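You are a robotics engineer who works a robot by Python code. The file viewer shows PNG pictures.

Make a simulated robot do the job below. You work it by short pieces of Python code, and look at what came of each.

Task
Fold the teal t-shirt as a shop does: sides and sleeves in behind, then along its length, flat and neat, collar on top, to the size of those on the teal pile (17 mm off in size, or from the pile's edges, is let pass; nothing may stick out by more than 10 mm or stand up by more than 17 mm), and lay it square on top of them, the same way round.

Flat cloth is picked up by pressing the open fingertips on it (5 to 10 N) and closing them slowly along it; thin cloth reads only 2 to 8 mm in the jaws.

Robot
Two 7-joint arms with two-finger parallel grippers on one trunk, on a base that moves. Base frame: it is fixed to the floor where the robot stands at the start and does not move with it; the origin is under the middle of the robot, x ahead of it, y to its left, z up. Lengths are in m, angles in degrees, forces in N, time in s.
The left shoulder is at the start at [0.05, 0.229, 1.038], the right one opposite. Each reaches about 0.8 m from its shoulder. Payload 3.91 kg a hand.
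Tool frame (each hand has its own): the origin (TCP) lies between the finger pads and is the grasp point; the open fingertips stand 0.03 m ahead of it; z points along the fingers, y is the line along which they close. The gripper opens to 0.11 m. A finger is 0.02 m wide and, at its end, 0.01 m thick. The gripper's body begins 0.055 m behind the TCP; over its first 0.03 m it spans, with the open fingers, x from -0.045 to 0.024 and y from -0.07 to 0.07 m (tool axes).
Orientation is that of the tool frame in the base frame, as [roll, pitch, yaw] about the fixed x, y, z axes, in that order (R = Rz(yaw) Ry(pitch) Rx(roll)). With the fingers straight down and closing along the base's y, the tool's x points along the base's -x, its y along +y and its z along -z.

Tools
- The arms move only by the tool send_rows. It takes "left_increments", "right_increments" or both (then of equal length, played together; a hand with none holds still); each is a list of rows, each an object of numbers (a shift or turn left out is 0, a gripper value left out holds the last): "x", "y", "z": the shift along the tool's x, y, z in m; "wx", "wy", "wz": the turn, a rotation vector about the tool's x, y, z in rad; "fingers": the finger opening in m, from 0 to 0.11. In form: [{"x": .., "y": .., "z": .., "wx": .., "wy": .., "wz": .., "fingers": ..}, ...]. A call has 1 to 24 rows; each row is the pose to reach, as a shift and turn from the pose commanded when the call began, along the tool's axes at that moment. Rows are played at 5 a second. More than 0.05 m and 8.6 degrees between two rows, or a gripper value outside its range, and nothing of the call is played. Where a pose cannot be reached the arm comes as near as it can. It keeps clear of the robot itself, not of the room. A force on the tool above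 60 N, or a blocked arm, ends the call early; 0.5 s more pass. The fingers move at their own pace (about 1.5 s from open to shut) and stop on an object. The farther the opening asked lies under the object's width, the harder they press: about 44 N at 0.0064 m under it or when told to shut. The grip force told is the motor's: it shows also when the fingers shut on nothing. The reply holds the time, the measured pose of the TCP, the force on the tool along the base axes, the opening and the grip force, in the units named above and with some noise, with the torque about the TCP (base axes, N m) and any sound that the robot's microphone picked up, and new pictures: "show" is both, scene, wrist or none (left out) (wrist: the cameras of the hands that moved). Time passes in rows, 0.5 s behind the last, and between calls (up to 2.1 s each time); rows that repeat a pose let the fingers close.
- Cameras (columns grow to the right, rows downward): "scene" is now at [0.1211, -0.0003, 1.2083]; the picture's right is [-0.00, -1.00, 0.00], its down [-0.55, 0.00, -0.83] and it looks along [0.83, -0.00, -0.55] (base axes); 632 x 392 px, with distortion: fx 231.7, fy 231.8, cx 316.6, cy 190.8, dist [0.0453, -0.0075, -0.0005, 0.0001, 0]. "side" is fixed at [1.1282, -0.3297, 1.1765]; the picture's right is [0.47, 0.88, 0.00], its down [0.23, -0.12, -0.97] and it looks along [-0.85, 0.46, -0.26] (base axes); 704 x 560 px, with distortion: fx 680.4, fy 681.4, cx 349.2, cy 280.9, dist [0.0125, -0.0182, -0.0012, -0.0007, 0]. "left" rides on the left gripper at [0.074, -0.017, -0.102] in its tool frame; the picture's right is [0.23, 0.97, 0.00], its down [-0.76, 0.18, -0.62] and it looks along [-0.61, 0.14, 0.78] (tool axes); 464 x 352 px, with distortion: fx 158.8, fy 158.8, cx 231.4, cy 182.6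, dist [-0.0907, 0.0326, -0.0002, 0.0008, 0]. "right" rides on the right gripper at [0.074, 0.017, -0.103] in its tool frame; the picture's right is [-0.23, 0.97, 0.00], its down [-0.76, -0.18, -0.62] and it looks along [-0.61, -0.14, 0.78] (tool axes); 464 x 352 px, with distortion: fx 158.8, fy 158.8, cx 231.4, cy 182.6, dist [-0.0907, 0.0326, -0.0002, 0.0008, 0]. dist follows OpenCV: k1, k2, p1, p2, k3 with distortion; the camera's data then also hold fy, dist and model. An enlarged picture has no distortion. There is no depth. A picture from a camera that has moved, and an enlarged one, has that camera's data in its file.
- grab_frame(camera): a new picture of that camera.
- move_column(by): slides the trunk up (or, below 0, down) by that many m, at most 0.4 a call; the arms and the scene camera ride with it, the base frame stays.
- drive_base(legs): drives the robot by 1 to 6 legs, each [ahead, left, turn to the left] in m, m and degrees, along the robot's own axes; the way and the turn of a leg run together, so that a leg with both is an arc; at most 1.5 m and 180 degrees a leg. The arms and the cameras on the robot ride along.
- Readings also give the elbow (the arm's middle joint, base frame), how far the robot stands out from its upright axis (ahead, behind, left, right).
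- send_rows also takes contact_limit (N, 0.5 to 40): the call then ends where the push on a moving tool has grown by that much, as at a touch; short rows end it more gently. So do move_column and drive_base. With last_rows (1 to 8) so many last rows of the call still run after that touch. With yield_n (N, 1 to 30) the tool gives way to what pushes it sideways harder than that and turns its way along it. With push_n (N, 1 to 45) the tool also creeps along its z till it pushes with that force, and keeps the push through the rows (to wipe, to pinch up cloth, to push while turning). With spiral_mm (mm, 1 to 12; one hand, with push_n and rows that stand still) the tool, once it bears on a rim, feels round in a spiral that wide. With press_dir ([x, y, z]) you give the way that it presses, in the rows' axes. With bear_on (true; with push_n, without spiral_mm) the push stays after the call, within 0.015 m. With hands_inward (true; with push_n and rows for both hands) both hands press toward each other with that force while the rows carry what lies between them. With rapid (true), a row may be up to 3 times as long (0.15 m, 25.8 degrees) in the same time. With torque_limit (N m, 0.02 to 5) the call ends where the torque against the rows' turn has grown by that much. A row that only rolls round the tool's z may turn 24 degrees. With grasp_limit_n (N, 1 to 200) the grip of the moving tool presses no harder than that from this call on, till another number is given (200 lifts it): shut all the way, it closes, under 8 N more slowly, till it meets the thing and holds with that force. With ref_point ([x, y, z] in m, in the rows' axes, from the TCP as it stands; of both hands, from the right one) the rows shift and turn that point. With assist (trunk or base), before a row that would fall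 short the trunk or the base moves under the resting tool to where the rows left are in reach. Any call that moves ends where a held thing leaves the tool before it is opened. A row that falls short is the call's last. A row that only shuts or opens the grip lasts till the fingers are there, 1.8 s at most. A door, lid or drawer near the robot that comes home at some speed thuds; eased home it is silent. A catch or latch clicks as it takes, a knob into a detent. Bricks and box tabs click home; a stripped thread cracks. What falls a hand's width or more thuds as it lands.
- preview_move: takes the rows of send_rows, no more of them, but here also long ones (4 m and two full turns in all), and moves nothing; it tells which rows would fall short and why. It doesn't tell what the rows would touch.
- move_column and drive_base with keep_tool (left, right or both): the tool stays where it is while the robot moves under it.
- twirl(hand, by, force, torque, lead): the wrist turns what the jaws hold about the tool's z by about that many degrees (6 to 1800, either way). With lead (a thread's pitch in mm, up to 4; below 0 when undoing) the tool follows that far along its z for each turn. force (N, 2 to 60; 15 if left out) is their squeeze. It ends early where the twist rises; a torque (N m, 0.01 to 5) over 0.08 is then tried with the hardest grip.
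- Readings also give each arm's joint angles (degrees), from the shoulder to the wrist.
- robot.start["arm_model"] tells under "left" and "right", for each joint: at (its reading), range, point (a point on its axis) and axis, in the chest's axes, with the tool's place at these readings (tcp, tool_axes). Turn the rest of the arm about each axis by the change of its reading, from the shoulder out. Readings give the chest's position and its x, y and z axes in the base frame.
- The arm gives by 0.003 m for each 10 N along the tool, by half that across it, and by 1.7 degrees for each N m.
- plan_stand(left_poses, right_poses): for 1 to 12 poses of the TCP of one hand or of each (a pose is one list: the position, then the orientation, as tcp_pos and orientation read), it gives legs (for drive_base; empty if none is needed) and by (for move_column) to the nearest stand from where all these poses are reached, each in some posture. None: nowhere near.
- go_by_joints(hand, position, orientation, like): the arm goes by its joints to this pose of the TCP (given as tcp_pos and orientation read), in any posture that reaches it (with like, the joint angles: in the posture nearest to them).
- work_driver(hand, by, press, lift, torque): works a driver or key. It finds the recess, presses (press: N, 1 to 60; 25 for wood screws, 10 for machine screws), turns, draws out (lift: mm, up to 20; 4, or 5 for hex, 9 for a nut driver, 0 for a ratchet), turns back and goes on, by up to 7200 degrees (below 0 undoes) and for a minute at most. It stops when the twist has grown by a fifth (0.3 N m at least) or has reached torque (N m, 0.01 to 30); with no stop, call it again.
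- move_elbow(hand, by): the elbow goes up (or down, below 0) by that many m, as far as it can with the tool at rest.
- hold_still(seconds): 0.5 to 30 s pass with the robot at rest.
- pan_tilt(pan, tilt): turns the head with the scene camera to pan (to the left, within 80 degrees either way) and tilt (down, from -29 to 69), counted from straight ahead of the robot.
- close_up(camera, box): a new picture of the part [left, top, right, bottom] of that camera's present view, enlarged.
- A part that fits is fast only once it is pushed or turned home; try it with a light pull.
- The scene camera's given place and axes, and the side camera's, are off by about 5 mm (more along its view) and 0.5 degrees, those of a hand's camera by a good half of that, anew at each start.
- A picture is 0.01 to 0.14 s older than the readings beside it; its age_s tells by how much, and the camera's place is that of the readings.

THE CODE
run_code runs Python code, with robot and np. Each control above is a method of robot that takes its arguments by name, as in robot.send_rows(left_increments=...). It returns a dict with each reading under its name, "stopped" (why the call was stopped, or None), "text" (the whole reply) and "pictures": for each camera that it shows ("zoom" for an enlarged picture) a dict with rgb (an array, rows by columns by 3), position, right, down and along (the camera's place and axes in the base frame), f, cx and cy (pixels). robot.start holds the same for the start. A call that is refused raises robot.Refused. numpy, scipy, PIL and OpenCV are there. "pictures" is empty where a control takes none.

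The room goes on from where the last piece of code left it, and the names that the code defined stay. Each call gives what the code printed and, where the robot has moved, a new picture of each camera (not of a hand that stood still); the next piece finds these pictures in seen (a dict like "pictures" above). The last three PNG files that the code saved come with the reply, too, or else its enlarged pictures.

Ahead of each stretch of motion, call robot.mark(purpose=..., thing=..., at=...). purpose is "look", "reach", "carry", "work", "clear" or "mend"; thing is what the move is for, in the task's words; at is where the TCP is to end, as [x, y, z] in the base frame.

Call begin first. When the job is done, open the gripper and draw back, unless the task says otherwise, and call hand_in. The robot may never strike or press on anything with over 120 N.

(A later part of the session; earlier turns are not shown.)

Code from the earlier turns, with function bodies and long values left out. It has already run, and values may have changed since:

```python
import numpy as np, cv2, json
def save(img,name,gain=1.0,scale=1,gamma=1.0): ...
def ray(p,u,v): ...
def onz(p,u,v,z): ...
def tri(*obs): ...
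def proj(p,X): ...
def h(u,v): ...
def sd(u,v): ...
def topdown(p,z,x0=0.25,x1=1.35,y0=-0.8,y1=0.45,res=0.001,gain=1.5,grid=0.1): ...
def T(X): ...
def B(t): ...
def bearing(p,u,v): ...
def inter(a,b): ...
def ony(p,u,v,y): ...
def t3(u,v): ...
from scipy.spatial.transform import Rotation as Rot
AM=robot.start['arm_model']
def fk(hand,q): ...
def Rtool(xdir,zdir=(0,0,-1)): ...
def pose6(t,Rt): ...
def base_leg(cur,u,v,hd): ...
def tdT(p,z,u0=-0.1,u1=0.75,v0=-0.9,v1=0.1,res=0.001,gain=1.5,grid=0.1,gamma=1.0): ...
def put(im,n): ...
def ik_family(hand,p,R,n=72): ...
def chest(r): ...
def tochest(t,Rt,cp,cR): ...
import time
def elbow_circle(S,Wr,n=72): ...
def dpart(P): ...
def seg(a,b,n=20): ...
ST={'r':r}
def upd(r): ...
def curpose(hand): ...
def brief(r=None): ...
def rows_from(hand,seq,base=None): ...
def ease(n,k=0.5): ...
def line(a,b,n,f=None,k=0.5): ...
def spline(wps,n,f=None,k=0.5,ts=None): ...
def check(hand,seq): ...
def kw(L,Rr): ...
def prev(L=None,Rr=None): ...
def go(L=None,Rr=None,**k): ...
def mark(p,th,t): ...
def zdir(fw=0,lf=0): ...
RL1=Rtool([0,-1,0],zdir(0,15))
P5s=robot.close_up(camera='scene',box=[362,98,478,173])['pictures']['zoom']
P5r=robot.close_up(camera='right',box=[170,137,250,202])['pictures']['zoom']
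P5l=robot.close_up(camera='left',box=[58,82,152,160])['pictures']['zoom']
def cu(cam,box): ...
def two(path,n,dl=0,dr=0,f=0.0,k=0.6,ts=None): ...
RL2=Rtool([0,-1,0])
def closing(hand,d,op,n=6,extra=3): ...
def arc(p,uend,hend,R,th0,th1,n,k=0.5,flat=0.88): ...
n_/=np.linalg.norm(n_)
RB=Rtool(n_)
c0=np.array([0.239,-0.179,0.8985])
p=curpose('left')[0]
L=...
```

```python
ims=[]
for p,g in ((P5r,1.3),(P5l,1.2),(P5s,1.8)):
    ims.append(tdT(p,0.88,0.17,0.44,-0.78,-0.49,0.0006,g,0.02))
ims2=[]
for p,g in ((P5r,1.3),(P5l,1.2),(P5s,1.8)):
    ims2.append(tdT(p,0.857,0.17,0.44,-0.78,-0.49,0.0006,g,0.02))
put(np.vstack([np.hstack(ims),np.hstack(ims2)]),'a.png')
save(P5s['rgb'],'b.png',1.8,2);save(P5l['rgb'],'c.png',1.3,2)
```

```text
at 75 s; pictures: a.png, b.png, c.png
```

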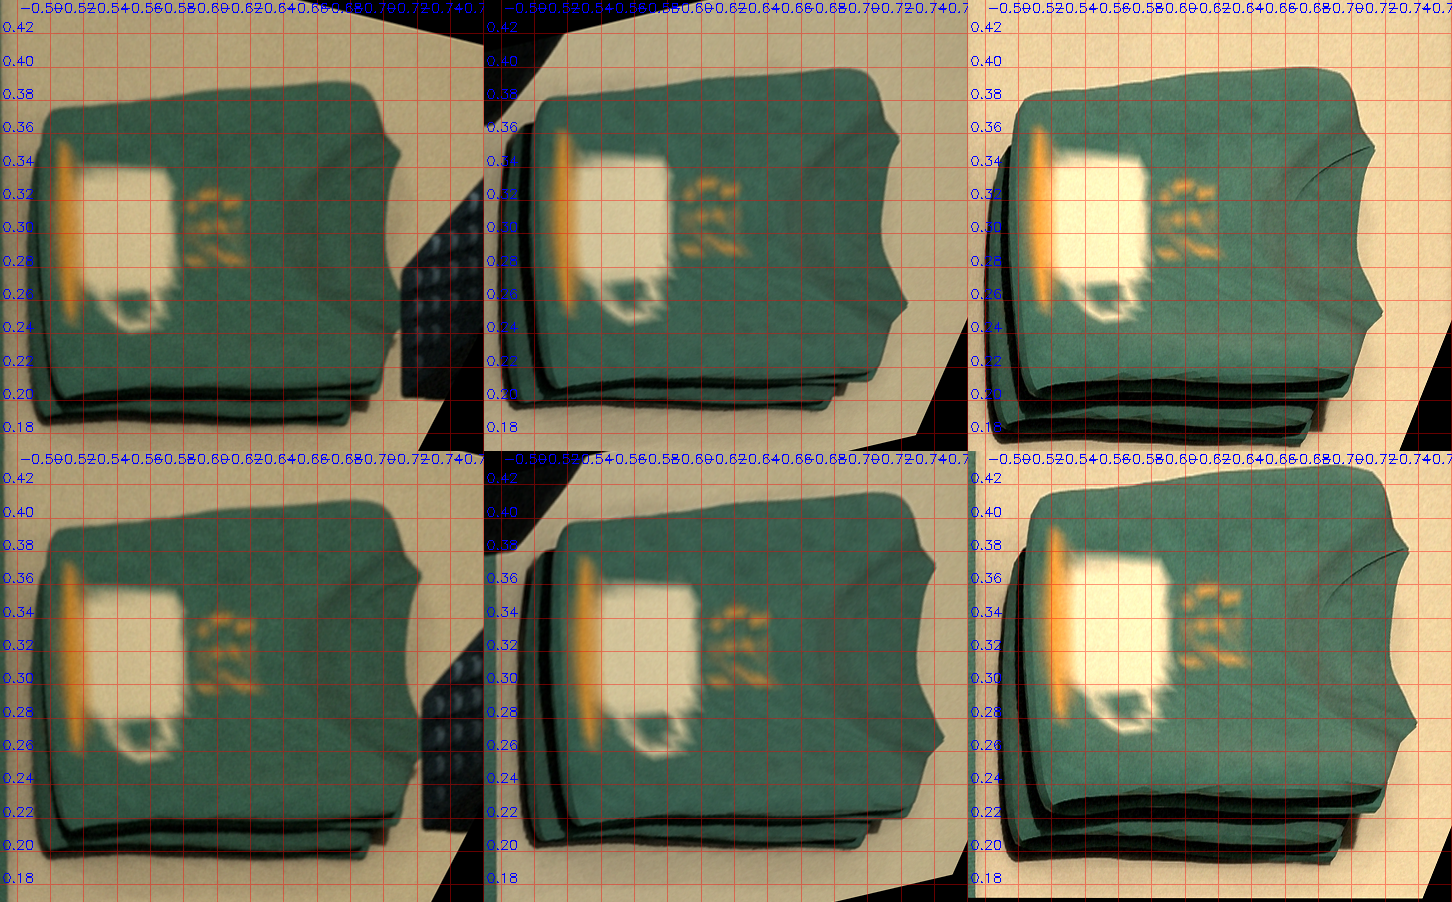

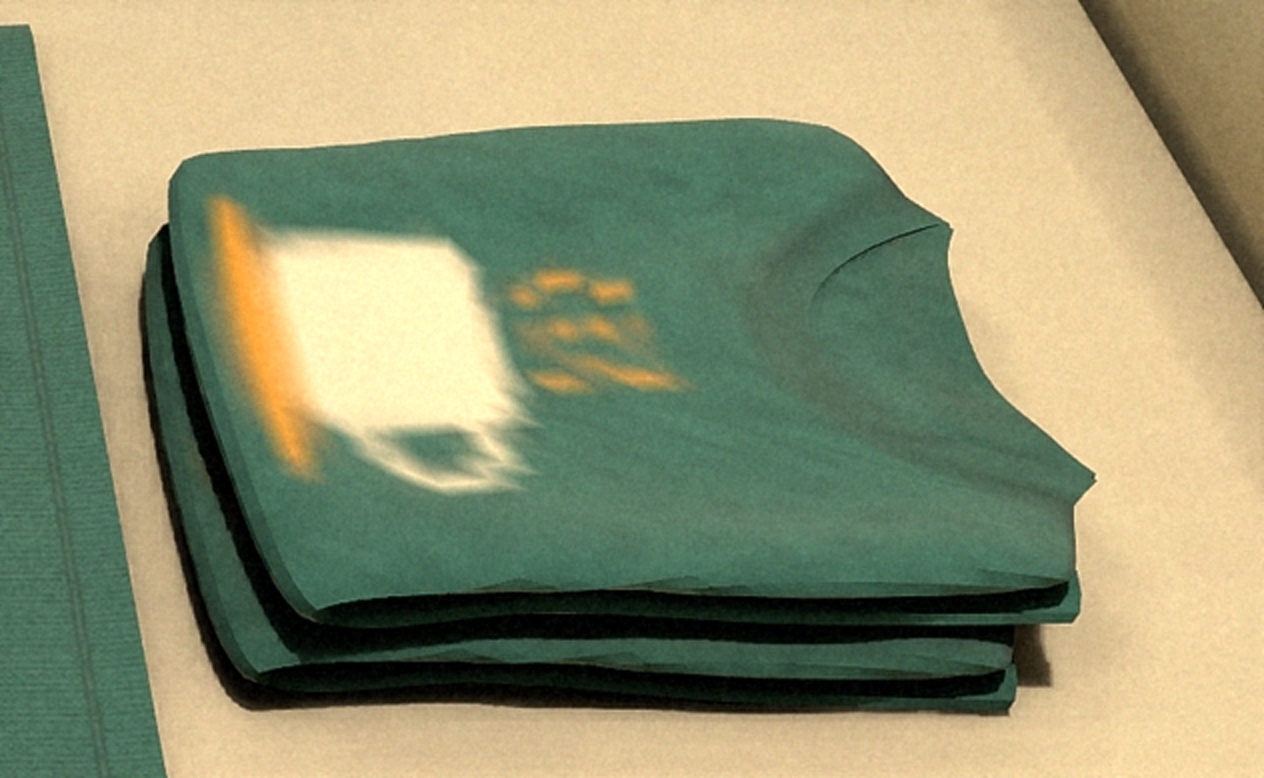

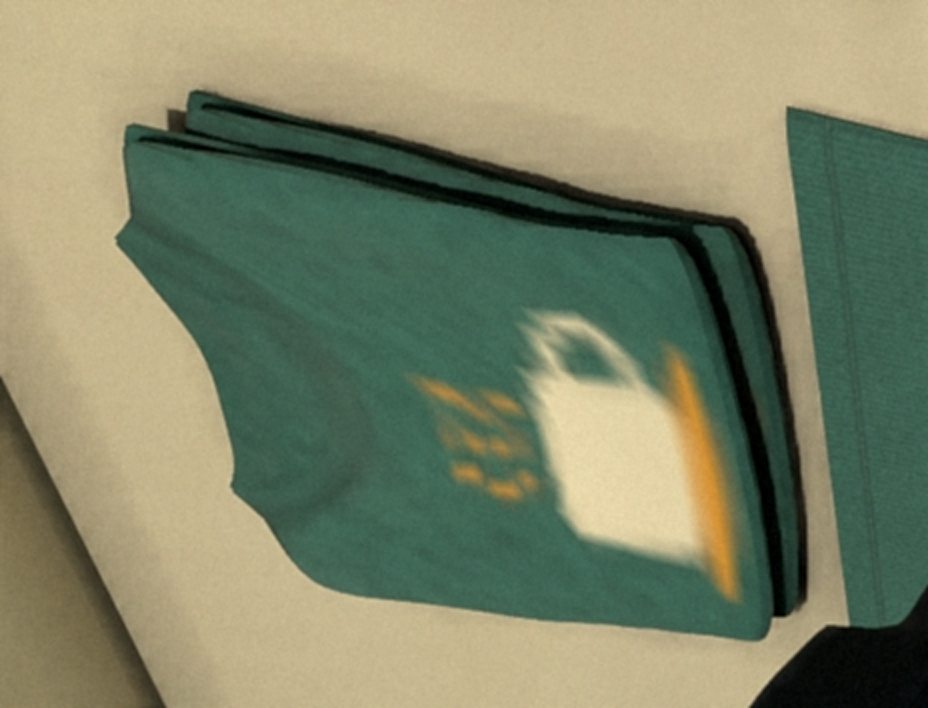

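```python
def fkJ(hand,q):
    m=AM[hand];R=np.eye(3);t=np.zeros(3);pts=[];axs=[]
    for i in range(7):
        p=np.array(m['point'][i]);a=np.array(m['axis'][i]);a=a/np.linalg.norm(a)
        pts.append(R@p+t);axs.append(R@a)
        Ri=cv2.Rodrigues(a*np.radians(q[i]-m['at'][i]))[0]
        t=t+R@(p-Ri@p);R=R@Ri
    P=R@np.array(m['tcp'])+t;pts=np.array(pts);axs=np.array(axs)
    J=np.vstack([np.cross(axs,P-pts).T,axs.T])
    return P,R@np.array(m['tool_axes']).T,pts,J
def track(hand,q,seq,stand,w=np.ones(7)):
    """seq of (p,R) in table frame; stand=(u,v,heading,chestz). returns joints list, err list"""
    u,v,hd,cz=stand;Rc=Rot.from_euler('z',hd,degrees=True).as_matrix();c=np.array([u,v,cz])
    rg=np.array(AM[hand]['range']);q=np.array(q,float);out=[];errs=[]
    for s in seq:
        p=Rc.T@(np.array(s[0])-c);R=Rc.T@s[1]
        for it in range(12):
            P,Rr_,pts,J=fkJ(hand,q)
            e=np.r_[p-P,cv2.Rodrigues(R@Rr_.T)[0].ravel()]
            if np.linalg.norm(e[:3])<3e-4 and np.linalg.norm(e[3:])<2e-3: break
            ww=w.copy()
            for rep in range(3):
                dq=ww*((J*ww).T@np.linalg.solve((J*ww)@(J*ww).T+1e-5*np.eye(6),e))
                bad=((q+np.degrees(dq)>rg[:,1]-1)&(dq>0))|((q+np.degrees(dq)<rg[:,0]+1)&(dq<0))
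                if not bad.any(): break
                ww=ww*(~bad)
            dq*=min(1,0.15/np.abs(dq).max())
            q=q+np.degrees(dq)
        P,Rr_,pts,J=fkJ(hand,q)
        out.append((q.copy(),pts@Rc.T+c,Rc@P+c,Rc@Rr_));errs.append(np.linalg.norm(p-P))
    return out,np.array(errs)
st=(-0.304,-0.35,0,1.178)
q=[155.8,25.6,-122.1,81.0,-34.9,103.5,-135.0]
wps=[([0.0824,-0.1973,1.3336],Rtool([-1,0,0])),([0.17,-0.115,1.02],RL1),([0.2255,-0.0882,0.8855],RL1),([0.19,-0.087,1.072],RL1),([-0.015,-0.086,1.23],RL1),([0.324,-0.0887,0.893],RL1),([0.2,-0.124,0.99],RL1),([0.024,-0.16,0.894],RL2)]
real=[[119.4,35.2,-126.0,98.1,-77.1,82.4,-36.4],[98.7,31.1,-125.5,79.3,-86.8,71.8,-43.2],[120.3,38.7,-119.5,91.7,-77.2,91.3,-44.2],[153.4,53.6,-112.3,120.3,-51.6,112.6,-29.2],[89.1,14.5,-119.3,37.9,-81.0,77.3,-66.3],[110.6,32.6,-120.9,89.9,-81.2,82.8,-38.3],[101.8,48.7,-124.2,128.9,-100.1,65.9,-9.7]]
for a,b,rl in zip(wps[:-1],wps[1:],real):
    o,e=track('left',q,line(a,b,20),st);print(o[-1][0].round(0),np.round(rl),e.max().round(4));q=rl
```

```text
[ 132.   25. -146.   99.  -63.   68.  -42.] [ 119.   35. -126.   98.  -77.   82.  -36.] 0.0003
[ 101.   30. -130.   80.  -84.   69.  -43.] [  99.   31. -126.   79.  -87.   72.  -43.] 0.0001
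[ 121.   39. -120.   92.  -77.   91.  -44.] [ 120.   39. -120.   92.  -77.   91.  -44.] 0.0002
[ 152.   55. -110.  121.  -52.  114.  -28.] [ 153.   54. -112.  120.  -52.  113.  -29.] 0.0003
[  91.   15. -123.   40.  -78.   76.  -66.] [  89.   14. -119.   38.  -81.   77.  -66.] 0.0002
[ 110.   33. -120.   91.  -82.   83.  -38.] [ 111.   33. -121.   90.  -81.   83.  -38.] 0.0002
[ 104.   48. -127.  130. -100.   64.  -10.] [ 102.   49. -124.  129. -100.   66.  -10.] 0.0003
at 75 s; pictures: none, as the robot has not moved
```

```python
def track(hand,q,seq,stand):
    rg=np.array(AM[hand]['range']);q=np.array(q,float);out=[];errs=[]
    for i,s in enumerate(seq):
        u,v,hd,cz=stand[i] if isinstance(stand,list) else stand
        a=np.radians(hd);Rc=np.array([[np.cos(a),-np.sin(a),0],[np.sin(a),np.cos(a),0],[0,0,1]]);c=np.array([u,v,cz])
        p=Rc.T@(np.array(s[0])-c);R=Rc.T@s[1]
        for it in range(10):
            P,Rr_,pts,J=fkJ(hand,q)
            e=np.r_[p-P,cv2.Rodrigues(R@Rr_.T)[0].ravel()]
            if np.linalg.norm(e[:3])<5e-4 and np.linalg.norm(e[3:])<3e-3: break
            ww=np.ones(7)
            for rep in range(3):
                dq=ww*((J*ww).T@np.linalg.solve((J*ww)@(J*ww).T+1e-5*np.eye(6),e))
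                bad=((q+np.degrees(dq)>rg[:,1]-1)&(dq>0))|((q+np.degrees(dq)<rg[:,0]+1)&(dq<0))
                if (q[2]+np.degrees(dq[2])<-127 and dq[2]<0 and ww.all() and not bad.any()): bad[2]=True
                if not bad.any(): break
                ww=ww*(~bad)
            dq*=min(1,0.15/max(np.abs(dq).max(),1e-9))
            q=q+np.degrees(dq)
        P,Rr_,pts,J=fkJ(hand,q)
        out.append((q.copy(),pts@Rc.T+c,Rc@P+c,Rc@Rr_,c,Rc));errs.append(np.linalg.norm(p-P)+0.1*np.linalg.norm(cv2.Rodrigues(R@Rr_.T)[0]))
    return out,np.array(errs)
def spheres(hand,o):
    q,pts,P,R=o[:4];S=[]
    for t in np.linspace(0.3,0.85,3): S.append(np.r_[pts[1]+(pts[3]-pts[1])*t,0.048])
    S.append(np.r_[pts[3],0.068])
    for t in np.linspace(0.2,0.9,6): S.append(np.r_[pts[3]+(pts[5]-pts[3])*t,0.048-0.012*t])
    S.append(np.r_[pts[5],0.046])
    for z in (-0.155,-0.12): S.append(np.r_[P+R@[0,0,z],0.041])
    for y in (-0.045,-0.015,0.015,0.045): S.append(np.r_[P+R@[0,y,-0.078],0.029])
    S.append(np.r_[P+R@[-0.028,0,-0.088],0.022])
    S.append(np.r_[P+R@[0.083,-0.019 if hand=='left' else 0.019,-0.112],0.024])
    return np.array(S)
def clear(oL,oR):
    res=dict(arms=9,part=9,wall=9,table=9,chest=9)
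    for a,b in zip(oL,oR):
        A,Bq=spheres('left',a),spheres('right',b)
        d=np.linalg.norm(A[:,None,:3]-Bq[None,:,:3],axis=2)-A[:,None,3]-Bq[None,:,3];res['arms']=min(res['arms'],d.min())
        S=np.vstack([A,Bq])
        dp=np.hypot(np.maximum(0.148-S[:,0],0),np.maximum(np.maximum(0.007-S[:,1],S[:,1]-0.06),0))-S[:,3];res['part']=min(res['part'],dp.min())
        res['wall']=min(res['wall'],(S[:,1]+0.845-S[:,3]).min())
        onp=(S[:,0]>0.18)&(S[:,0]<0.42)&(S[:,1]<-0.49)&(S[:,1]>-0.76)
        res['table']=min(res['table'],(S[:,2]-S[:,3]-0.85-0.04*onp).min())
        Sc=(np.vstack([A[2:],Bq[2:]])[:,:3]-a[4])@a[5];rr=np.r_[A[2:,3],Bq[2:,3]]
        dc=np.linalg.norm(np.maximum(np.abs(Sc-[0.0,0,-0.02])-[0.05,0.08,0.04],0),axis=1)-0.095-rr;res['chest']=min(res['chest'],dc.min())
    return {k:round(float(v),3) for k,v in res.items()}
def Rv(xs,fw=0,lf=0,yaw=0):
    """closing along v; camera toward xs*u; pitch fw about v (pointing +u), then tilt lf about u (pointing +v), then yaw"""
    R=Rtool([xs,0,0])
    return Rot.from_euler('z',yaw,degrees=True).as_matrix()@Rot.from_euler('x',lf,degrees=True).as_matrix()@Rot.from_euler('y',-fw,degrees=True).as_matrix()@R
def tip2tcp(t,R): return np.array(t,float)-R[:,2]*0.03
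def foldseq(u,xs,fw,lf1,n=14):
    out=[]
    for s in np.linspace(0,1,n):
        th=np.pi*s;R=Rv(xs,fw,lf1*s)
        out.append((tip2tcp([u,-0.28-0.195*np.cos(th),0.858+0.16*np.sin(th)+0.015*s],R),R))
    return out
qL0=ST['r']['left_joint angles'];qR0=ST['r']['right_joint angles']
def approach(hand,q,st0,st1,first,n=10):
    a=curpose(hand);sts=[tuple(np.array(st0)+(np.array(st1)-np.array(st0))*s) for s in np.linspace(0,1,n+1)[1:]]
    return track(hand,q,line(a,first,n,k=0),sts)
st0=(-0.304,-0.35,0,1.178)
t=time.time();res=[]
for hd in (20,30,40):
  for vr in (-0.33,-0.38,-0.43):
    for fwF,fwN in ((15,30),(25,40)):
        st=(-0.304,vr,hd,1.13)
        sR=foldseq(0.312,1,fwF,15);sL=foldseq(0.185,-1,fwN,0)
        aL,_=approach('left',qL0,st0,st,sL[0]);aR,_=approach('right',qR0,st0,st,sR[0])
        oL,eL=track('left',aL[-1][0],sL,st);oR,eR=track('right',aR[-1][0],sR,st)
        print(hd,vr,fwF,fwN,eL.max().round(3),eR.max().round(3),clear(oL,oR))
print(time.time()-t)
```

```text
20 -0.33 15 30 0.084 0.0 {'arms': 0.059, 'part': 0.021, 'wall': 0.079, 'table': 0.043, 'chest': 0.097}
20 -0.33 25 40 0.084 0.0 {'arms': 0.055, 'part': 0.028, 'wall': 0.062, 'table': 0.037, 'chest': 0.085}
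20 -0.38 15 30 0.022 0.008 {'arms': 0.057, 'part': 0.021, 'wall': 0.067, 'table': 0.043, 'chest': 0.092}
20 -0.38 25 40 0.007 0.0 {'arms': 0.056, 'part': 0.028, 'wall': 0.053, 'table': 0.037, 'chest': 0.085}
20 -0.43 15 30 0.0 0.062 {'arms': 0.061, 'part': 0.021, 'wall': 0.06, 'table': 0.043, 'chest': 0.097}
20 -0.43 25 40 0.0 0.033 {'arms': 0.051, 'part': 0.028, 'wall': 0.048, 'table': 0.037, 'chest': 0.096}
30 -0.33 15 30 0.201 0.0 {'arms': 0.061, 'part': 0.021, 'wall': 0.064, 'table': 0.043, 'chest': 0.015}
30 -0.33 25 40 0.204 0.0 {'arms': 0.057, 'part': 0.028, 'wall': 0.05, 'table': 0.037, 'chest': -0.015}
30 -0.38 15 30 0.083 0.0 {'arms': 0.061, 'part': 0.021, 'wall': 0.051, 'table': 0.043, 'chest': 0.09}
30 -0.38 25 40 0.068 0.0 {'arms': 0.056, 'part': 0.028, 'wall': 0.038, 'table': 0.037, 'chest': 0.087}
30 -0.43 15 30 0.034 0.004 {'arms': 0.06, 'part': 0.021, 'wall': 0.043, 'table': 0.043, 'chest': 0.093}
30 -0.43 25 40 0.017 0.0 {'arms': 0.056, 'part': 0.028, 'wall': 0.033, 'table': 0.037, 'chest': 0.083}
40 -0.33 15 30 0.245 0.0 {'arms': 0.062, 'part': 0.021, 'wall': 0.062, 'table': 0.043, 'chest': 0.04}
40 -0.33 25 40 0.294 0.0 {'arms': 0.057, 'part': 0.028, 'wall': 0.05, 'table': 0.037, 'chest': -0.066}
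40 -0.38 15 30 0.153 0.0 {'arms': 0.061, 'part': 0.021, 'wall': 0.042, 'table': 0.043, 'chest': 0.058}
40 -0.38 25 40 0.218 0.0 {'arms': 0.057, 'part': 0.028, 'wall': 0.031, 'table': 0.037, 'chest': -0.038}
40 -0.43 15 30 0.189 0.0 {'arms': 0.061, 'part': 0.021, 'wall': 0.031, 'table': 0.043, 'chest': -0.003}
40 -0.43 25 40 0.081 0.0 {'arms': 0.057, 'part': 0.028, 'wall': 0.021, 'table': 0.037, 'chest': 0.087}
0.9555542469024658
at 75 s; pictures: none, as the robot has not moved
```

```python
def foldseq(u,xs,fw,lf1,n=12,fw1=None):
    out=[];fw1=fw if fw1 is None else fw1
    for s in np.linspace(0,1,n):
        th=np.pi*s;R=Rv(xs,fw+(fw1-fw)*s,lf1*s)
        out.append((tip2tcp([u,-0.28-0.185*np.cos(th),0.858+0.16*np.sin(th)+0.015*s],R),R))
    out.append((tip2tcp([u,-0.045,0.87],R),R))
    return out
for hd in (0,8,16):
  for vr in (-0.35,-0.39,-0.43):
    for fwF,fwN in ((10,25),(20,35)):
        st=(-0.304,vr,hd,1.178)
        sR=foldseq(0.312,1,fwF,30);sL=foldseq(0.185,-1,fwN,22)
        aL,_=approach('left',qL0,st0,st,sL[0]);aR,_=approach('right',qR0,st0,st,sR[0])
        oL,eL=track('left',aL[-1][0],sL,st);oR,eR=track('right',aR[-1][0],sR,st)
        print(hd,vr,fwF,fwN,eL.max().round(3),eR.max().round(3),clear(oL,oR))
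```

```text
0 -0.35 10 25 0.0 0.122 {'arms': 0.037, 'part': 0.019, 'wall': 0.138, 'table': 0.046, 'chest': 0.093}
0 -0.35 20 35 0.0 0.078 {'arms': 0.039, 'part': 0.021, 'wall': 0.115, 'table': 0.041, 'chest': 0.094}
0 -0.39 10 25 0.0 0.163 {'arms': 0.036, 'part': 0.019, 'wall': 0.13, 'table': 0.045, 'chest': 0.094}
0 -0.39 20 35 0.0 0.112 {'arms': 0.05, 'part': 0.021, 'wall': 0.108, 'table': 0.04, 'chest': 0.088}
0 -0.43 10 25 0.0 0.207 {'arms': 0.033, 'part': 0.019, 'wall': 0.123, 'table': 0.045, 'chest': 0.094}
0 -0.43 20 35 0.0 0.168 {'arms': 0.056, 'part': 0.021, 'wall': 0.102, 'table': 0.041, 'chest': 0.093}
8 -0.35 10 25 0.0 0.062 {'arms': 0.049, 'part': 0.019, 'wall': 0.117, 'table': 0.045, 'chest': 0.093}
8 -0.35 20 35 0.0 0.046 {'arms': 0.061, 'part': 0.021, 'wall': 0.097, 'table': 0.04, 'chest': 0.099}
8 -0.39 10 25 0.0 0.106 {'arms': 0.049, 'part': 0.019, 'wall': 0.11, 'table': 0.045, 'chest': 0.115}
8 -0.39 20 35 0.0 0.071 {'arms': 0.046, 'part': 0.021, 'wall': 0.09, 'table': 0.04, 'chest': 0.094}
8 -0.43 10 25 0.0 0.143 {'arms': 0.047, 'part': 0.019, 'wall': 0.103, 'table': 0.045, 'chest': 0.117}
8 -0.43 20 35 0.0 0.114 {'arms': 0.052, 'part': 0.021, 'wall': 0.084, 'table': 0.041, 'chest': 0.105}
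16 -0.35 10 25 0.018 0.032 {'arms': 0.06, 'part': 0.019, 'wall': 0.099, 'table': 0.045, 'chest': 0.088}
16 -0.35 20 35 0.012 0.0 {'arms': 0.061, 'part': 0.021, 'wall': 0.082, 'table': 0.04, 'chest': 0.087}
16 -0.39 10 25 0.0 0.054 {'arms': 0.054, 'part': 0.019, 'wall': 0.092, 'table': 0.045, 'chest': 0.098}
16 -0.39 20 35 0.0 0.044 {'arms': 0.061, 'part': 0.021, 'wall': 0.075, 'table': 0.04, 'chest': 0.1}
16 -0.43 10 25 0.0 0.09 {'arms': 0.054, 'part': 0.019, 'wall': 0.086, 'table': 0.045, 'chest': 0.099}
16 -0.43 20 35 0.0 0.066 {'arms': 0.053, 'part': 0.021, 'wall': 0.07, 'table': 0.04, 'chest': 0.102}
at 75 s; pictures: none, as the robot has not moved
```

```python
def elbmin(o): return round(min(x[0][3] for x in o)),round(max(abs(x[0][5]) for x in o)),round(max(x[0][0] for x in o))
for cz in (1.178,1.10):
 for hd in (14,18,22):
  for vr in (-0.35,-0.38):
        st=(-0.304,vr,hd,cz)
        sR=foldseq(0.310,1,15,30,fw1=35);sL=foldseq(0.187,-1,33,22,fw1=42)
        aL,_=approach('left',qL0,st0,st,sL[0]);aR,_=approach('right',qR0,st0,st,sR[0])
        oL,eL=track('left',aL[-1][0],sL,st);oR,eR=track('right',aR[-1][0],sR,st)
        print(cz,hd,vr,eL.max().round(3),eR.max().round(3),elbmin(oL),elbmin(oR),clear(oL,oR))
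```

```text
1.178 14 -0.35 0.0 0.0 (66, 94, 92) (36, 58, 113) {'arms': 0.026, 'part': 0.023, 'wall': 0.09, 'table': 0.035, 'chest': 0.087}
1.178 14 -0.38 0.0 0.036 (73, 73, 116) (43, 58, 112) {'arms': 0.026, 'part': 0.023, 'wall': 0.084, 'table': 0.035, 'chest': 0.1}
1.178 18 -0.35 0.021 0.0 (69, 98, 85) (46, 60, 114) {'arms': 0.026, 'part': 0.023, 'wall': 0.082, 'table': 0.035, 'chest': 0.084}
1.178 18 -0.38 0.0 0.0 (69, 86, 99) (30, 59, 113) {'arms': 0.026, 'part': 0.023, 'wall': 0.077, 'table': 0.035, 'chest': 0.093}
1.178 22 -0.35 0.055 0.0 (71, 94, 87) (54, 62, 114) {'arms': 0.026, 'part': 0.023, 'wall': 0.075, 'table': 0.035, 'chest': 0.089}
1.178 22 -0.38 0.015 0.0 (70, 95, 85) (41, 61, 114) {'arms': 0.026, 'part': 0.023, 'wall': 0.07, 'table': 0.035, 'chest': 0.084}
1.1 14 -0.35 0.0 0.0 (72, 94, 104) (46, 65, 121) {'arms': 0.026, 'part': 0.023, 'wall': 0.083, 'table': 0.035, 'chest': 0.098}
1.1 14 -0.38 0.0 0.0 (78, 71, 127) (30, 64, 121) {'arms': 0.026, 'part': 0.023, 'wall': 0.078, 'table': 0.035, 'chest': 0.096}
1.1 18 -0.35 0.032 0.0 (74, 98, 98) (54, 67, 122) {'arms': 0.026, 'part': 0.023, 'wall': 0.075, 'table': 0.035, 'chest': 0.097}
1.1 18 -0.38 0.0 0.0 (75, 83, 113) (41, 66, 122) {'arms': 0.026, 'part': 0.023, 'wall': 0.07, 'table': 0.035, 'chest': 0.098}
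1.1 22 -0.35 0.071 0.0 (76, 96, 98) (61, 69, 123) {'arms': 0.026, 'part': 0.023, 'wall': 0.068, 'table': 0.035, 'chest': 0.098}
1.1 22 -0.38 0.022 0.0 (75, 97, 95) (50, 68, 123) {'arms': 0.026, 'part': 0.023, 'wall': 0.062, 'table': 0.035, 'chest': 0.095}
at 75 s; pictures: none, as the robot has not moved
```

```python
def carryseq(u0,u1,xs,fw0,fw1,fw2,lf):
    w=[(np.array([u0,-0.295,0.86]),Rv(xs,fw0,0)),(np.array([u0,-0.31,0.98]),Rv(xs,fw0,lf*0.3)),(np.array([u0+0.02,-0.42,1.11]),Rv(xs,fw1,lf*0.7)),
       (np.array([u1+0.012,-0.75,1.10]),Rv(xs,fw1,lf)),(np.array([u1+0.006,-0.65,0.99]),Rv(xs,fw2,lf)),(np.array([u1,-0.53,0.905]),Rv(xs,fw2,lf))]
    w=[(tip2tcp(p,R),R) for p,R in w];out=[w[0]]
    for a,b in zip(w[:-1],w[1:]): out+=[x[:2] for x in line(a,b,3,k=0)]
    return out
print('far=left')
for hd in (-15,-25,-35):
  for vr in (-0.36,-0.42,-0.48):
        st=(-0.304,vr,hd,1.178)
        sL=carryseq(0.310,0.355,1,10,20,10,-45);sR=carryseq(0.187,0.23,-1,30,35,30,-45)
        aL,_=approach('left',qL0,st0,st,sL[0]);aR,_=approach('right',qR0,st0,st,sR[0])
        oL,eL=track('left',aL[-1][0],sL,st);oR,eR=track('right',aR[-1][0],sR,st)
        print(hd,vr,eL.max().round(3),eL.argmax(),eR.max().round(3),eR.argmax(),elbmin(oL),elbmin(oR),clear(oL,oR))
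print('far=right')
for hd in (0,10,20):
  for vr in (-0.42,-0.48,-0.53):
        st=(-0.304,vr,hd,1.178)
        sR=carryseq(0.310,0.355,1,15,20,20,-45);sL=carryseq(0.187,0.23,-1,30,35,35,-45)
        aL,_=approach('left',qL0,st0,st,sL[0]);aR,_=approach('right',qR0,st0,st,sR[0])
        oL,eL=track('left',aL[-1][0],sL,st);oR,eR=track('right',aR[-1][0],sR,st)
        print(hd,vr,eL.max().round(3),eL.argmax(),eR.max().round(3),eR.argmax(),elbmin(oL),elbmin(oR),clear(oL,oR))
```

```text
far=left
-15 -0.36 0.097 9 0.0 0 (22, 62, 113) (74, 89, 124) {'arms': 0.04, 'part': 0.009, 'wall': -0.015, 'table': 0.06, 'chest': 0.094}
-15 -0.42 0.035 9 0.143 3 (10, 63, 115) (53, 102, 111) {'arms': 0.038, 'part': 0.036, 'wall': -0.064, 'table': 0.06, 'chest': 0.084}
-15 -0.48 0.0 10 0.17 6 (35, 65, 116) (49, 105, 107) {'arms': 0.036, 'part': 0.069, 'wall': -0.089, 'table': 0.069, 'chest': 0.095}
-25 -0.36 0.029 9 0.135 3 (16, 63, 118) (63, 97, 110) {'arms': 0.04, 'part': -0.014, 'wall': -0.009, 'table': 0.06, 'chest': 0.084}
-25 -0.42 0.0 10 0.157 6 (38, 66, 120) (56, 98, 107) {'arms': 0.057, 'part': 0.017, 'wall': -0.042, 'table': 0.066, 'chest': 0.096}
-25 -0.48 0.0 10 0.168 0 (58, 69, 121) (64, 97, 107) {'arms': 0.04, 'part': 0.054, 'wall': -0.065, 'table': 0.069, 'chest': 0.094}
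-35 -0.36 0.0 8 0.132 6 (39, 69, 123) (61, 90, 107) {'arms': 0.057, 'part': -0.028, 'wall': 0.021, 'table': 0.065, 'chest': 0.095}
-35 -0.42 0.0 10 0.178 0 (60, 74, 124) (65, 93, 107) {'arms': 0.054, 'part': 0.009, 'wall': -0.013, 'table': 0.069, 'chest': 0.06}
-35 -0.48 0.0 9 0.261 2 (73, 78, 126) (65, 94, 115) {'arms': 0.058, 'part': 0.053, 'wall': -0.024, 'table': 0.069, 'chest': 0.016}
far=right
0 -0.42 0.103 9 0.076 3 (63, 58, 117) (17, 105, 102) {'arms': -0.023, 'part': 0.072, 'wall': 0.021, 'table': 0.057, 'chest': 0.094}
0 -0.48 0.0 0 0.137 3 (69, 56, 118) (17, 104, 107) {'arms': -0.021, 'part': 0.107, 'wall': 0.01, 'table': 0.05, 'chest': 0.096}
0 -0.53 0.0 0 0.222 4 (80, 53, 120) (25, 92, 116) {'arms': -0.009, 'part': 0.134, 'wall': 0.019, 'table': 0.034, 'chest': 0.106}
10 -0.42 0.104 9 0.0 0 (66, 52, 117) (29, 95, 119) {'arms': -0.03, 'part': 0.107, 'wall': 0.009, 'table': 0.057, 'chest': 0.106}
10 -0.48 0.101 9 0.042 3 (66, 50, 117) (21, 110, 104) {'arms': -0.018, 'part': 0.136, 'wall': -0.029, 'table': 0.057, 'chest': 0.103}
10 -0.53 0.0 9 0.092 3 (69, 48, 118) (22, 107, 106) {'arms': -0.017, 'part': 0.165, 'wall': -0.039, 'table': 0.057, 'chest': 0.096}
20 -0.42 0.21 9 0.0 7 (64, 48, 115) (54, 99, 123) {'arms': 0.027, 'part': 0.146, 'wall': -0.017, 'table': 0.057, 'chest': 0.094}
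20 -0.48 0.101 9 0.0 0 (67, 45, 116) (29, 99, 122) {'arms': -0.009, 'part': 0.171, 'wall': -0.036, 'table': 0.057, 'chest': 0.101}
20 -0.53 0.099 9 0.179 9 (65, 43, 115) (14, 107, 101) {'arms': -0.081, 'part': 0.198, 'wall': 0.101, 'table': 0.057, 'chest': 0.098}
at 75 s; pictures: none, as the robot has not moved
```

```python
def P_(tip,R): return (tip2tcp(tip,R),R)
RN0=Rv(-1,31,0);RF0=Rv(1,15,0)
hovL=P_([0.185,-0.462,0.925],RN0);hovR=P_([0.308,-0.467,0.915],RF0)
midL=([0.185,-0.33,0.985],Rv(-1,18,0,75))
def simboth(qL,qR,sL,sR,st):
    oL,eL=track('left',qL,sL,st);oR,eR=track('right',qR,sR,st)
    print('err',eL.max().round(3),eR.max().round(3),clear(oL,oR));print('  qL',oL[-1][0].round(0),'elb',oL[-1][1][3].round(2),' qR',oR[-1][0].round(0),'elb',oR[-1][1][3].round(2))
    return oL[-1][0],oR[-1][0]
aL=spline([curpose('left'),midL,hovL],24,0.034,k=0.3,ts=[0,0.5,1]);aR=spline([curpose('right'),([0.27,-0.485,0.985],Rv(1,8,0,35)),hovR],24,0.034,k=0.3,ts=[0,0.45,1])
q1=simboth(qL0,qR0,aL,aR,st0);prev(aL,aR)
st3=(-0.304,-0.35,14,1.178)
q2=simboth(*q1,[hovL]*8,[hovR]*8,[(-0.304,-0.35,a,1.178) for a in np.linspace(0,14,8)])
def fold3(u0,u1,xs,fw0,fw1,lf1,v0,z0,v1,z1,n):
    X=np.array([0,0.04,0.10,0.175,0.25,0.31,0.351])/0.351;Hh=np.array([0,0.05,0.11,0.148,0.112,0.05,0])
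    w=[]
    for x,hh in zip(X,Hh):
        R=Rv(xs,fw0+(fw1-fw0)*x,lf1*x**2);w.append(P_([u0+(u1-u0)*x,v0+(v1-v0)*x,z0+(z1-z0)*x+hh],R))
    return spline(w,n,0.0,k=0.5)
fL=fold3(0.19,0.194,-1,31,42,8,-0.454,0.86,-0.101,0.884,24);fR=fold3(0.314,0.318,1,15,33,15,-0.454,0.856,-0.101,0.882,24)
q3=simboth(*q2,fL,fR,st3)
bL=line(fL[-1][:2],P_([0.194,-0.052,0.886],Rv(-1,42,24)),5);bR=line(fR[-1][:2],P_([0.318,-0.052,0.884],Rv(1,33,30)),5)
q4=simboth(*q3,bL,bR,st3)
```

```text
err 0.001 0.0 {'arms': -0.005, 'part': 0.049, 'wall': 0.086, 'table': 0.1, 'chest': 0.125}
  qL [ 104.  -10. -117.   85. -106.   66.  -77.] elb [ 0.04 -0.19  1.24]  qR [ 105.   16. -127.   71.  -77.   55.   51.] elb [ 0.04 -0.65  1.24]
[(np.float64(0.0147), np.float64(7.4)), (np.float64(0.0049), np.float64(5.9))] every row is in reach
err 0.0 0.0 {'arms': 0.051, 'part': 0.158, 'wall': 0.094, 'table': 0.1, 'chest': 0.098}
  qL [  88.  -22. -101.   71. -119.   75.  -94.] elb [-0.01 -0.18  1.17]  qR [ 108.   40. -127.   89.  -89.   58.   62.] elb [ 0.08 -0.68  1.24]
err 0.001 0.001 {'arms': 0.032, 'part': 0.05, 'wall': 0.119, 'table': 0.05, 'chest': 0.099}
  qL [  89.   36. -114.  110. -147.   61.  -99.] elb [-0.1   0.11  1.16]  qR [  89.  -14. -122.   42. -100.   47.   89.] elb [ 0.06 -0.4   1.16]
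err 0.0 0.0 {'arms': 0.032, 'part': 0.028, 'wall': 0.286, 'table': 0.05, 'chest': 0.113}
  qL [  92.   35. -119.  109. -150.   69. -105.] elb [-0.09  0.11  1.18]  qR [  85.  -16. -120.   37. -103.   34.   96.] elb [ 0.06 -0.39  1.14]
at 75 s; pictures: scene, side
```

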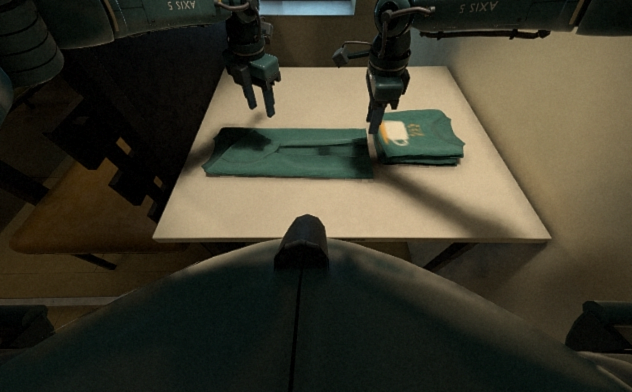

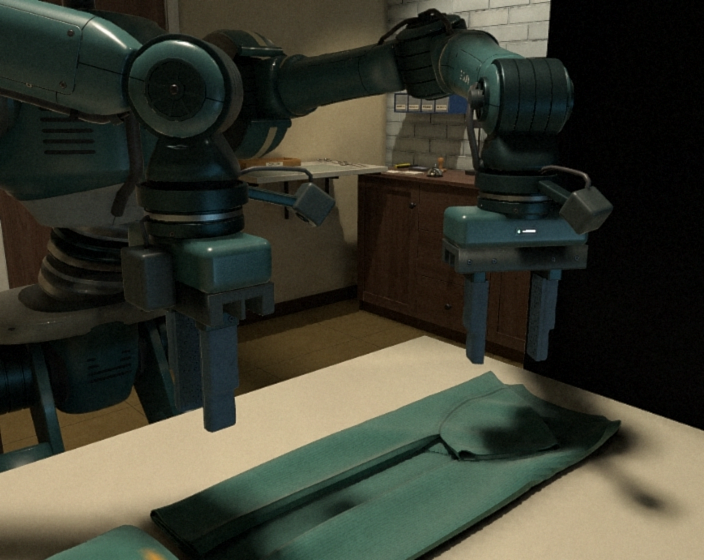

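```python
midL=([0.20,-0.28,0.99],Rv(-1,16,0,70))
aL=spline([curpose('left'),midL,([0.165,-0.40,0.975],Rv(-1,27,0,18)),hovL],24,0.034,k=0.3,ts=[0,0.5,0.82,1])
aR=spline([curpose('right'),([0.28,-0.485,0.98],Rv(1,10,0,25)),hovR],24,0.034,k=0.3,ts=[0,0.5,1])
q1=simboth(qL0,qR0,aL,aR,st0);prev(aL,aR)
q2=simboth(*q1,line(hovL,fL[0][:2],3)+fL[:12],line(hovR,fR[0][:2],3)+fR[:12],st0)
q3=simboth(*q2,[fL[11]]*8,[fR[11]]*8,[(-0.304,-0.35,a,1.178) for a in np.linspace(0,19,8)])
q4=simboth(*q3,fL[12:]+bL,fR[12:]+bR,(-0.304,-0.35,19,1.178))
```

```text
err 0.001 0.0 {'arms': 0.034, 'part': 0.049, 'wall': 0.086, 'table': 0.1, 'chest': 0.127}
  qL [ 103.  -10. -116.   85. -107.   67.  -78.] elb [ 0.04 -0.19  1.24]  qR [ 105.   16. -127.   71.  -77.   56.   51.] elb [ 0.04 -0.65  1.24]
[(np.float64(0.0208), np.float64(8.1)), (np.float64(0.0052), np.float64(6.4))] every row is in reach
err 0.001 0.001 {'arms': 0.049, 'part': 0.076, 'wall': 0.135, 'table': 0.05, 'chest': 0.127}
  qL [ 121.   22. -119.  116. -109.   66.  -82.] elb [ 0.   -0.02  1.32]  qR [ 109.   -7. -118.   55.  -75.   62.   61.] elb [ 0.04 -0.52  1.27]
err 0.0 0.0 {'arms': 0.049, 'part': 0.079, 'wall': 0.224, 'table': 0.21, 'chest': 0.131}
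  qL [ 116.    1. -112.   98. -106.   61.  -94.] elb [-0.06 -0.04  1.31]  qR [ 118.   21. -127.   83.  -82.   60.   78.] elb [ 0.1  -0.55  1.31]
err 0.0 0.001 {'arms': 0.032, 'part': 0.028, 'wall': 0.241, 'table': 0.05, 'chest': 0.134}
  qL [  98.   25. -127.  105. -146.   63. -100.] elb [-0.1   0.08  1.2 ]  qR [  90.   -8. -125.   49. -107.   33.  109.] elb [ 0.09 -0.4   1.17]
at 75 s; pictures: scene, side
```

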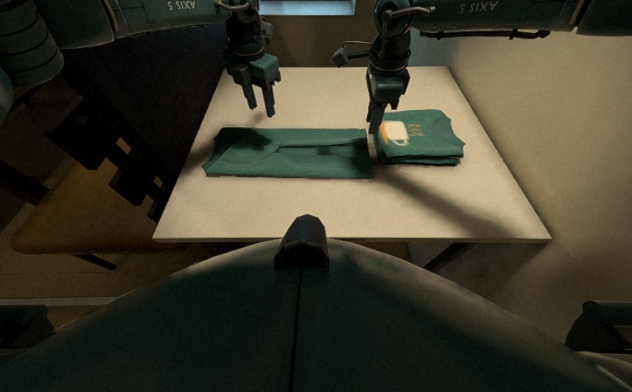

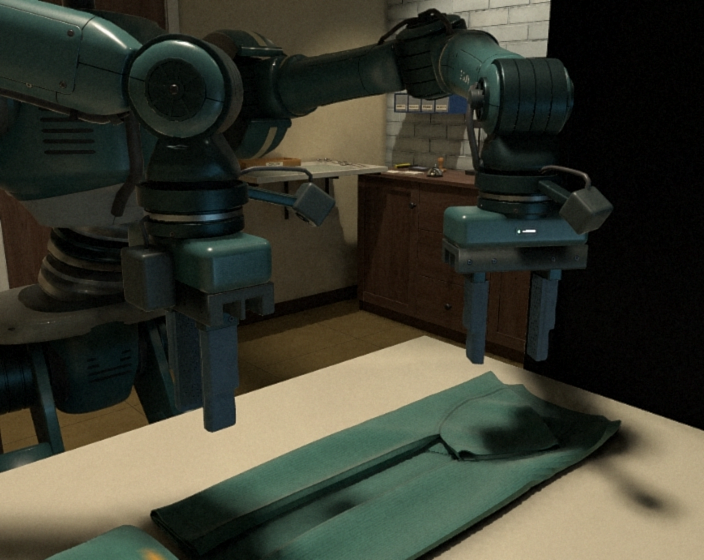

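```python
H=cu('scene',[195,110,395,215]);put(tdT(H,0.858,0.08,0.42,-0.55,0.03,0.0005,1.8,0.05),'a.png')
hovL=P_([0.188,-0.466,0.895],RN0);hovR=P_([0.313,-0.468,0.89],RF0)
aL=spline([curpose('left'),midL,([0.165,-0.40,0.965],Rv(-1,27,0,18)),hovL],24,0.034,k=0.3,ts=[0,0.5,0.8,1])
aR=spline([curpose('right'),([0.28,-0.482,0.975],Rv(1,10,0,25)),hovR],24,0.034,k=0.3,ts=[0,0.5,1])
simboth(qL0,qR0,aL,aR,st0);prev(aL,aR)
mark('reach','teal t-shirt: hem corners',[0.175,-0.468,0.885])
go(aL,aR)
a=tdT(cu('left',[100,40,360,230]),0.858,0.12,0.38,-0.55,-0.38,0.0003,1.8,0.02,0.8)
b=tdT(cu('right',[100,40,360,230]),0.858,0.12,0.38,-0.55,-0.38,0.0003,1.8,0.02,0.8)
put(np.hstack([a,b]),'b.png')
```

```text
err 0.001 0.0 {'arms': 0.032, 'part': 0.049, 'wall': 0.086, 'table': 0.075, 'chest': 0.123}
  qL [ 100.  -12. -118.   82. -109.   65.  -77.] elb [ 0.04 -0.2   1.22]  qR [ 101.   15. -127.   68.  -78.   54.   50.] elb [ 0.05 -0.64  1.23]
[(np.float64(0.0229), np.float64(8.6)), (np.float64(0.006), np.float64(6.4))] every row is in reach
t 80.1 stopped None base [-0.304 -0.35 ] 0.0 chest z 1.1785 out [0.68, 0.3, 0.3, 0.37]
  left [ 0.1715 -0.4655  0.9212] z [ 0.51 -0.   -0.86] x [-0.86  0.01 -0.51] F [-0.2  0.4  0.5] gap 0.0343 0.1 elb [ 0.041 -0.199  1.221] [100.0, -11.9, -118.6, 81.6, -108.6, 64.4, -77.4]
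  right [ 0.3055 -0.4683  0.9194] z [ 0.26  0.   -0.97] x [ 0.97 -0.01  0.26] F [ 0.1 -0.4  0. ] gap 0.0346 0.0 elb [ 0.043 -0.642  1.226] [101.4, 15.0, -127.2, 67.5, -77.1, 53.5, 49.7]
  > left joints allow a turn about the tool's z of: [90.0, -280.0]
  > right joints allow a turn about the tool's z of: [130.0, -220.0]
at 80 s; pictures: scene, right, left, side, a.png, b.png
```

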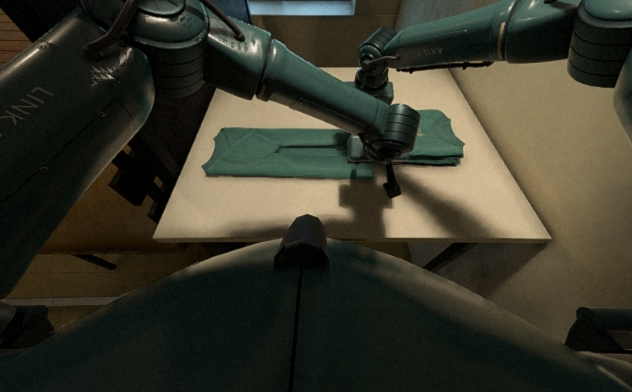

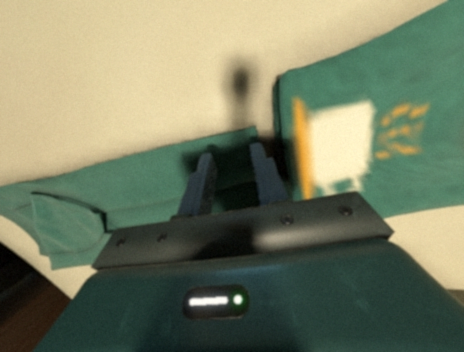

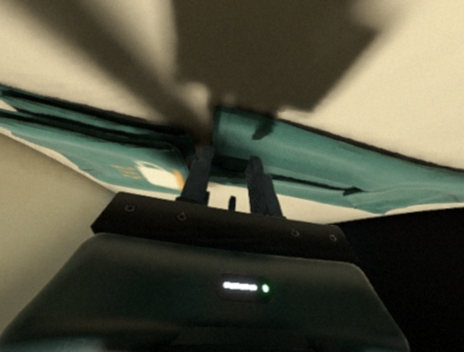

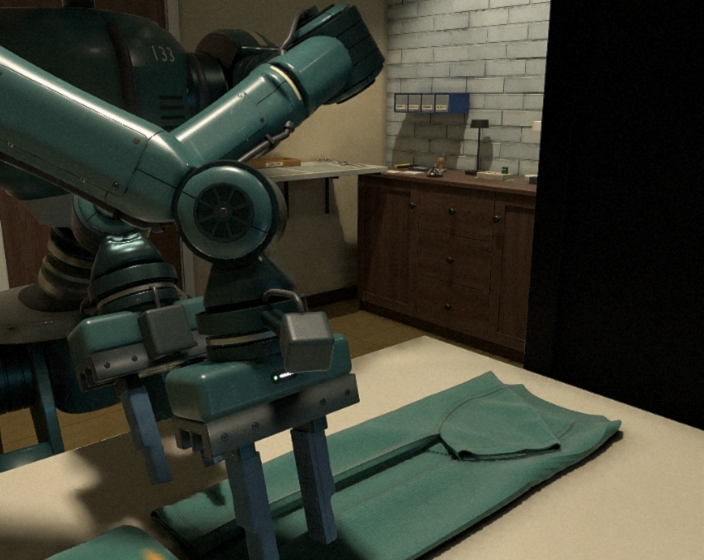

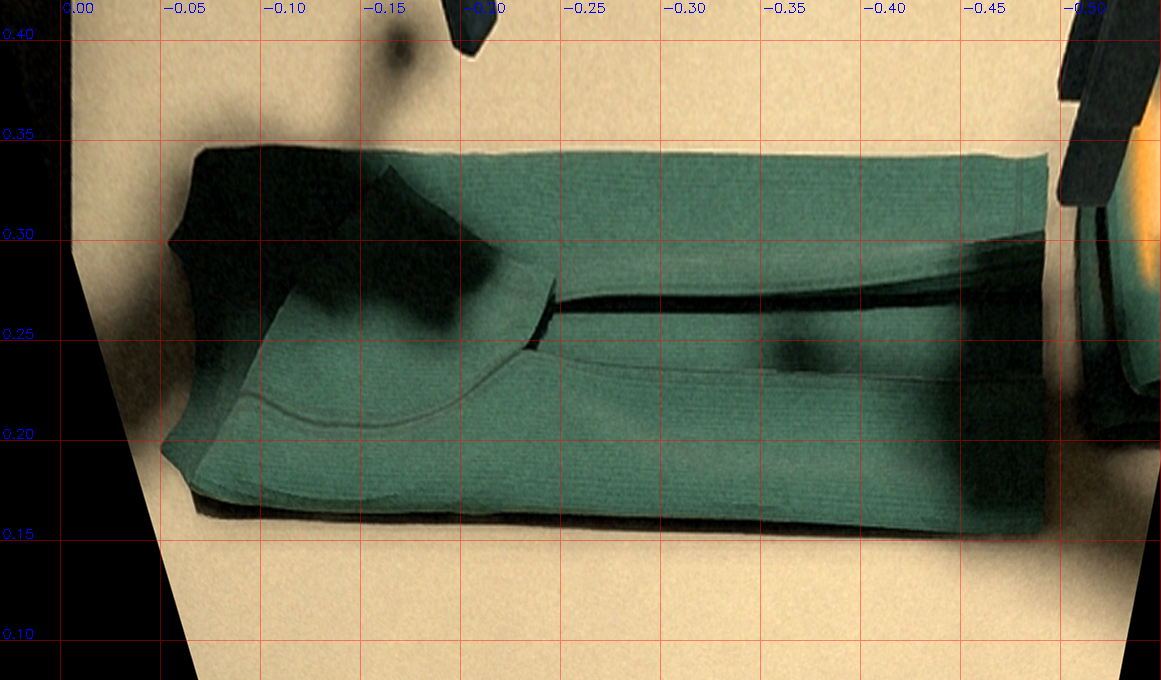

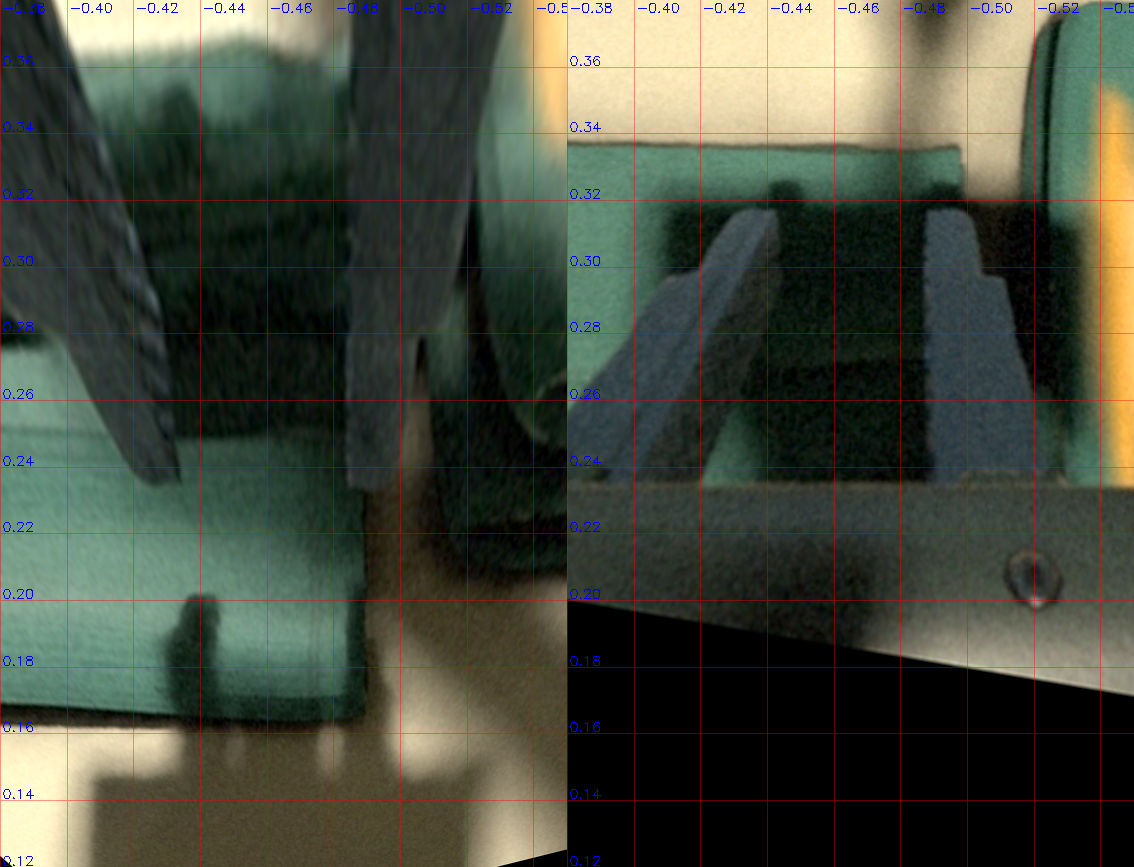

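```python
L=line(curpose('left'),P_([0.191,-0.465,0.872],RN0),3,0.034);Rr=line(curpose('right'),P_([0.315,-0.472,0.864],RF0),3,0.034)
go(L,Rr)
def down(hand): return [float(x) for x in curpose(hand)[1].T@np.array([0,0,-1.])]
r=upd(robot.send_rows(right_increments=[{}]*6,push_n=7,press_dir=down('right')));brief()
r=upd(robot.send_rows(left_increments=[{}]*6,push_n=7,press_dir=down('left')));brief()
save(cu('left',[150,90,310,210])['rgb'],'a.png',2.2,2,0.6);save(cu('right',[150,90,310,210])['rgb'],'b.png',2.2,2,0.6)
```

```text
t 81.2 stopped None base [-0.304 -0.35 ] 0.0 chest z 1.1731 out [0.68, 0.3, 0.3, 0.36]
  left [ 0.1759 -0.4656  0.8986] z [ 0.51  0.   -0.86] x [-0.86 -0.   -0.51] F [-0.2  0.2  0.7] gap 0.0343 0.0 elb [ 0.043 -0.2    1.197] [96.3, -11.9, -118.3, 79.4, -111.6, 65.0, -77.7]
  right [ 0.3072 -0.4724  0.8933] z [ 0.26  0.   -0.97] x [0.97 0.   0.26] F [ 0.4 -0.2 -0.8] gap 0.0346 0.0 elb [ 0.046 -0.64   1.208] [98.9, 14.8, -127.6, 65.8, -77.8, 51.9, 48.6]
  > left joints allow a turn about the tool's z of: [100.0, -280.0]
  > right joints allow a turn about the tool's z of: [130.0, -220.0]
t 82.5 stopped None base [-0.304 -0.35 ] 0.0 chest z 1.1734 out [0.68, 0.3, 0.3, 0.36]
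  left [ 0.1754 -0.4654  0.8989] z [ 0.51  0.   -0.86] x [-0.86 -0.   -0.51] F [-0.1  0.4  0.6] gap 0.0343 0.1 elb [ 0.043 -0.2    1.197] [96.3, -11.9, -118.4, 79.3, -111.7, 64.9, -77.7]
  right [ 0.3075 -0.4708  0.8824] z [ 0.26  0.   -0.97] x [0.97 0.01 0.26] F [-0.6 -0.7  6.5] gap 0.0333 0.1 elb [ 0.047 -0.637  1.201] [97.5, 14.2, -127.9, 64.9, -78.6, 50.8, 48.9]
  > right joints allow a turn about the tool's z of: [130.0, -220.0]
t 84.1 stopped None base [-0.304 -0.35 ] 0.0 chest z 1.1734 out [0.68, 0.3, 0.3, 0.36]
  left [ 0.1752 -0.4652  0.8867] z [ 0.52  0.   -0.86] x [-0.86 -0.   -0.52] F [-0.3  0.3  5.1] gap 0.0343 0.3 elb [ 0.042 -0.202  1.189] [94.9, -12.4, -119.4, 78.5, -112.9, 64.2, -76.9]
  right [ 0.3074 -0.4709  0.8825] z [ 0.26  0.   -0.97] x [0.97 0.01 0.26] F [-0.2 -0.5  5.4] gap 0.0333 0.1 elb [ 0.047 -0.637  1.201] [97.5, 14.1, -128.0, 64.9, -78.6, 50.8, 48.9]
  > left joints allow a turn about the tool's z of: [100.0, -280.0]
at 84 s; pictures: scene, right, left, side, a.png, b.png
```

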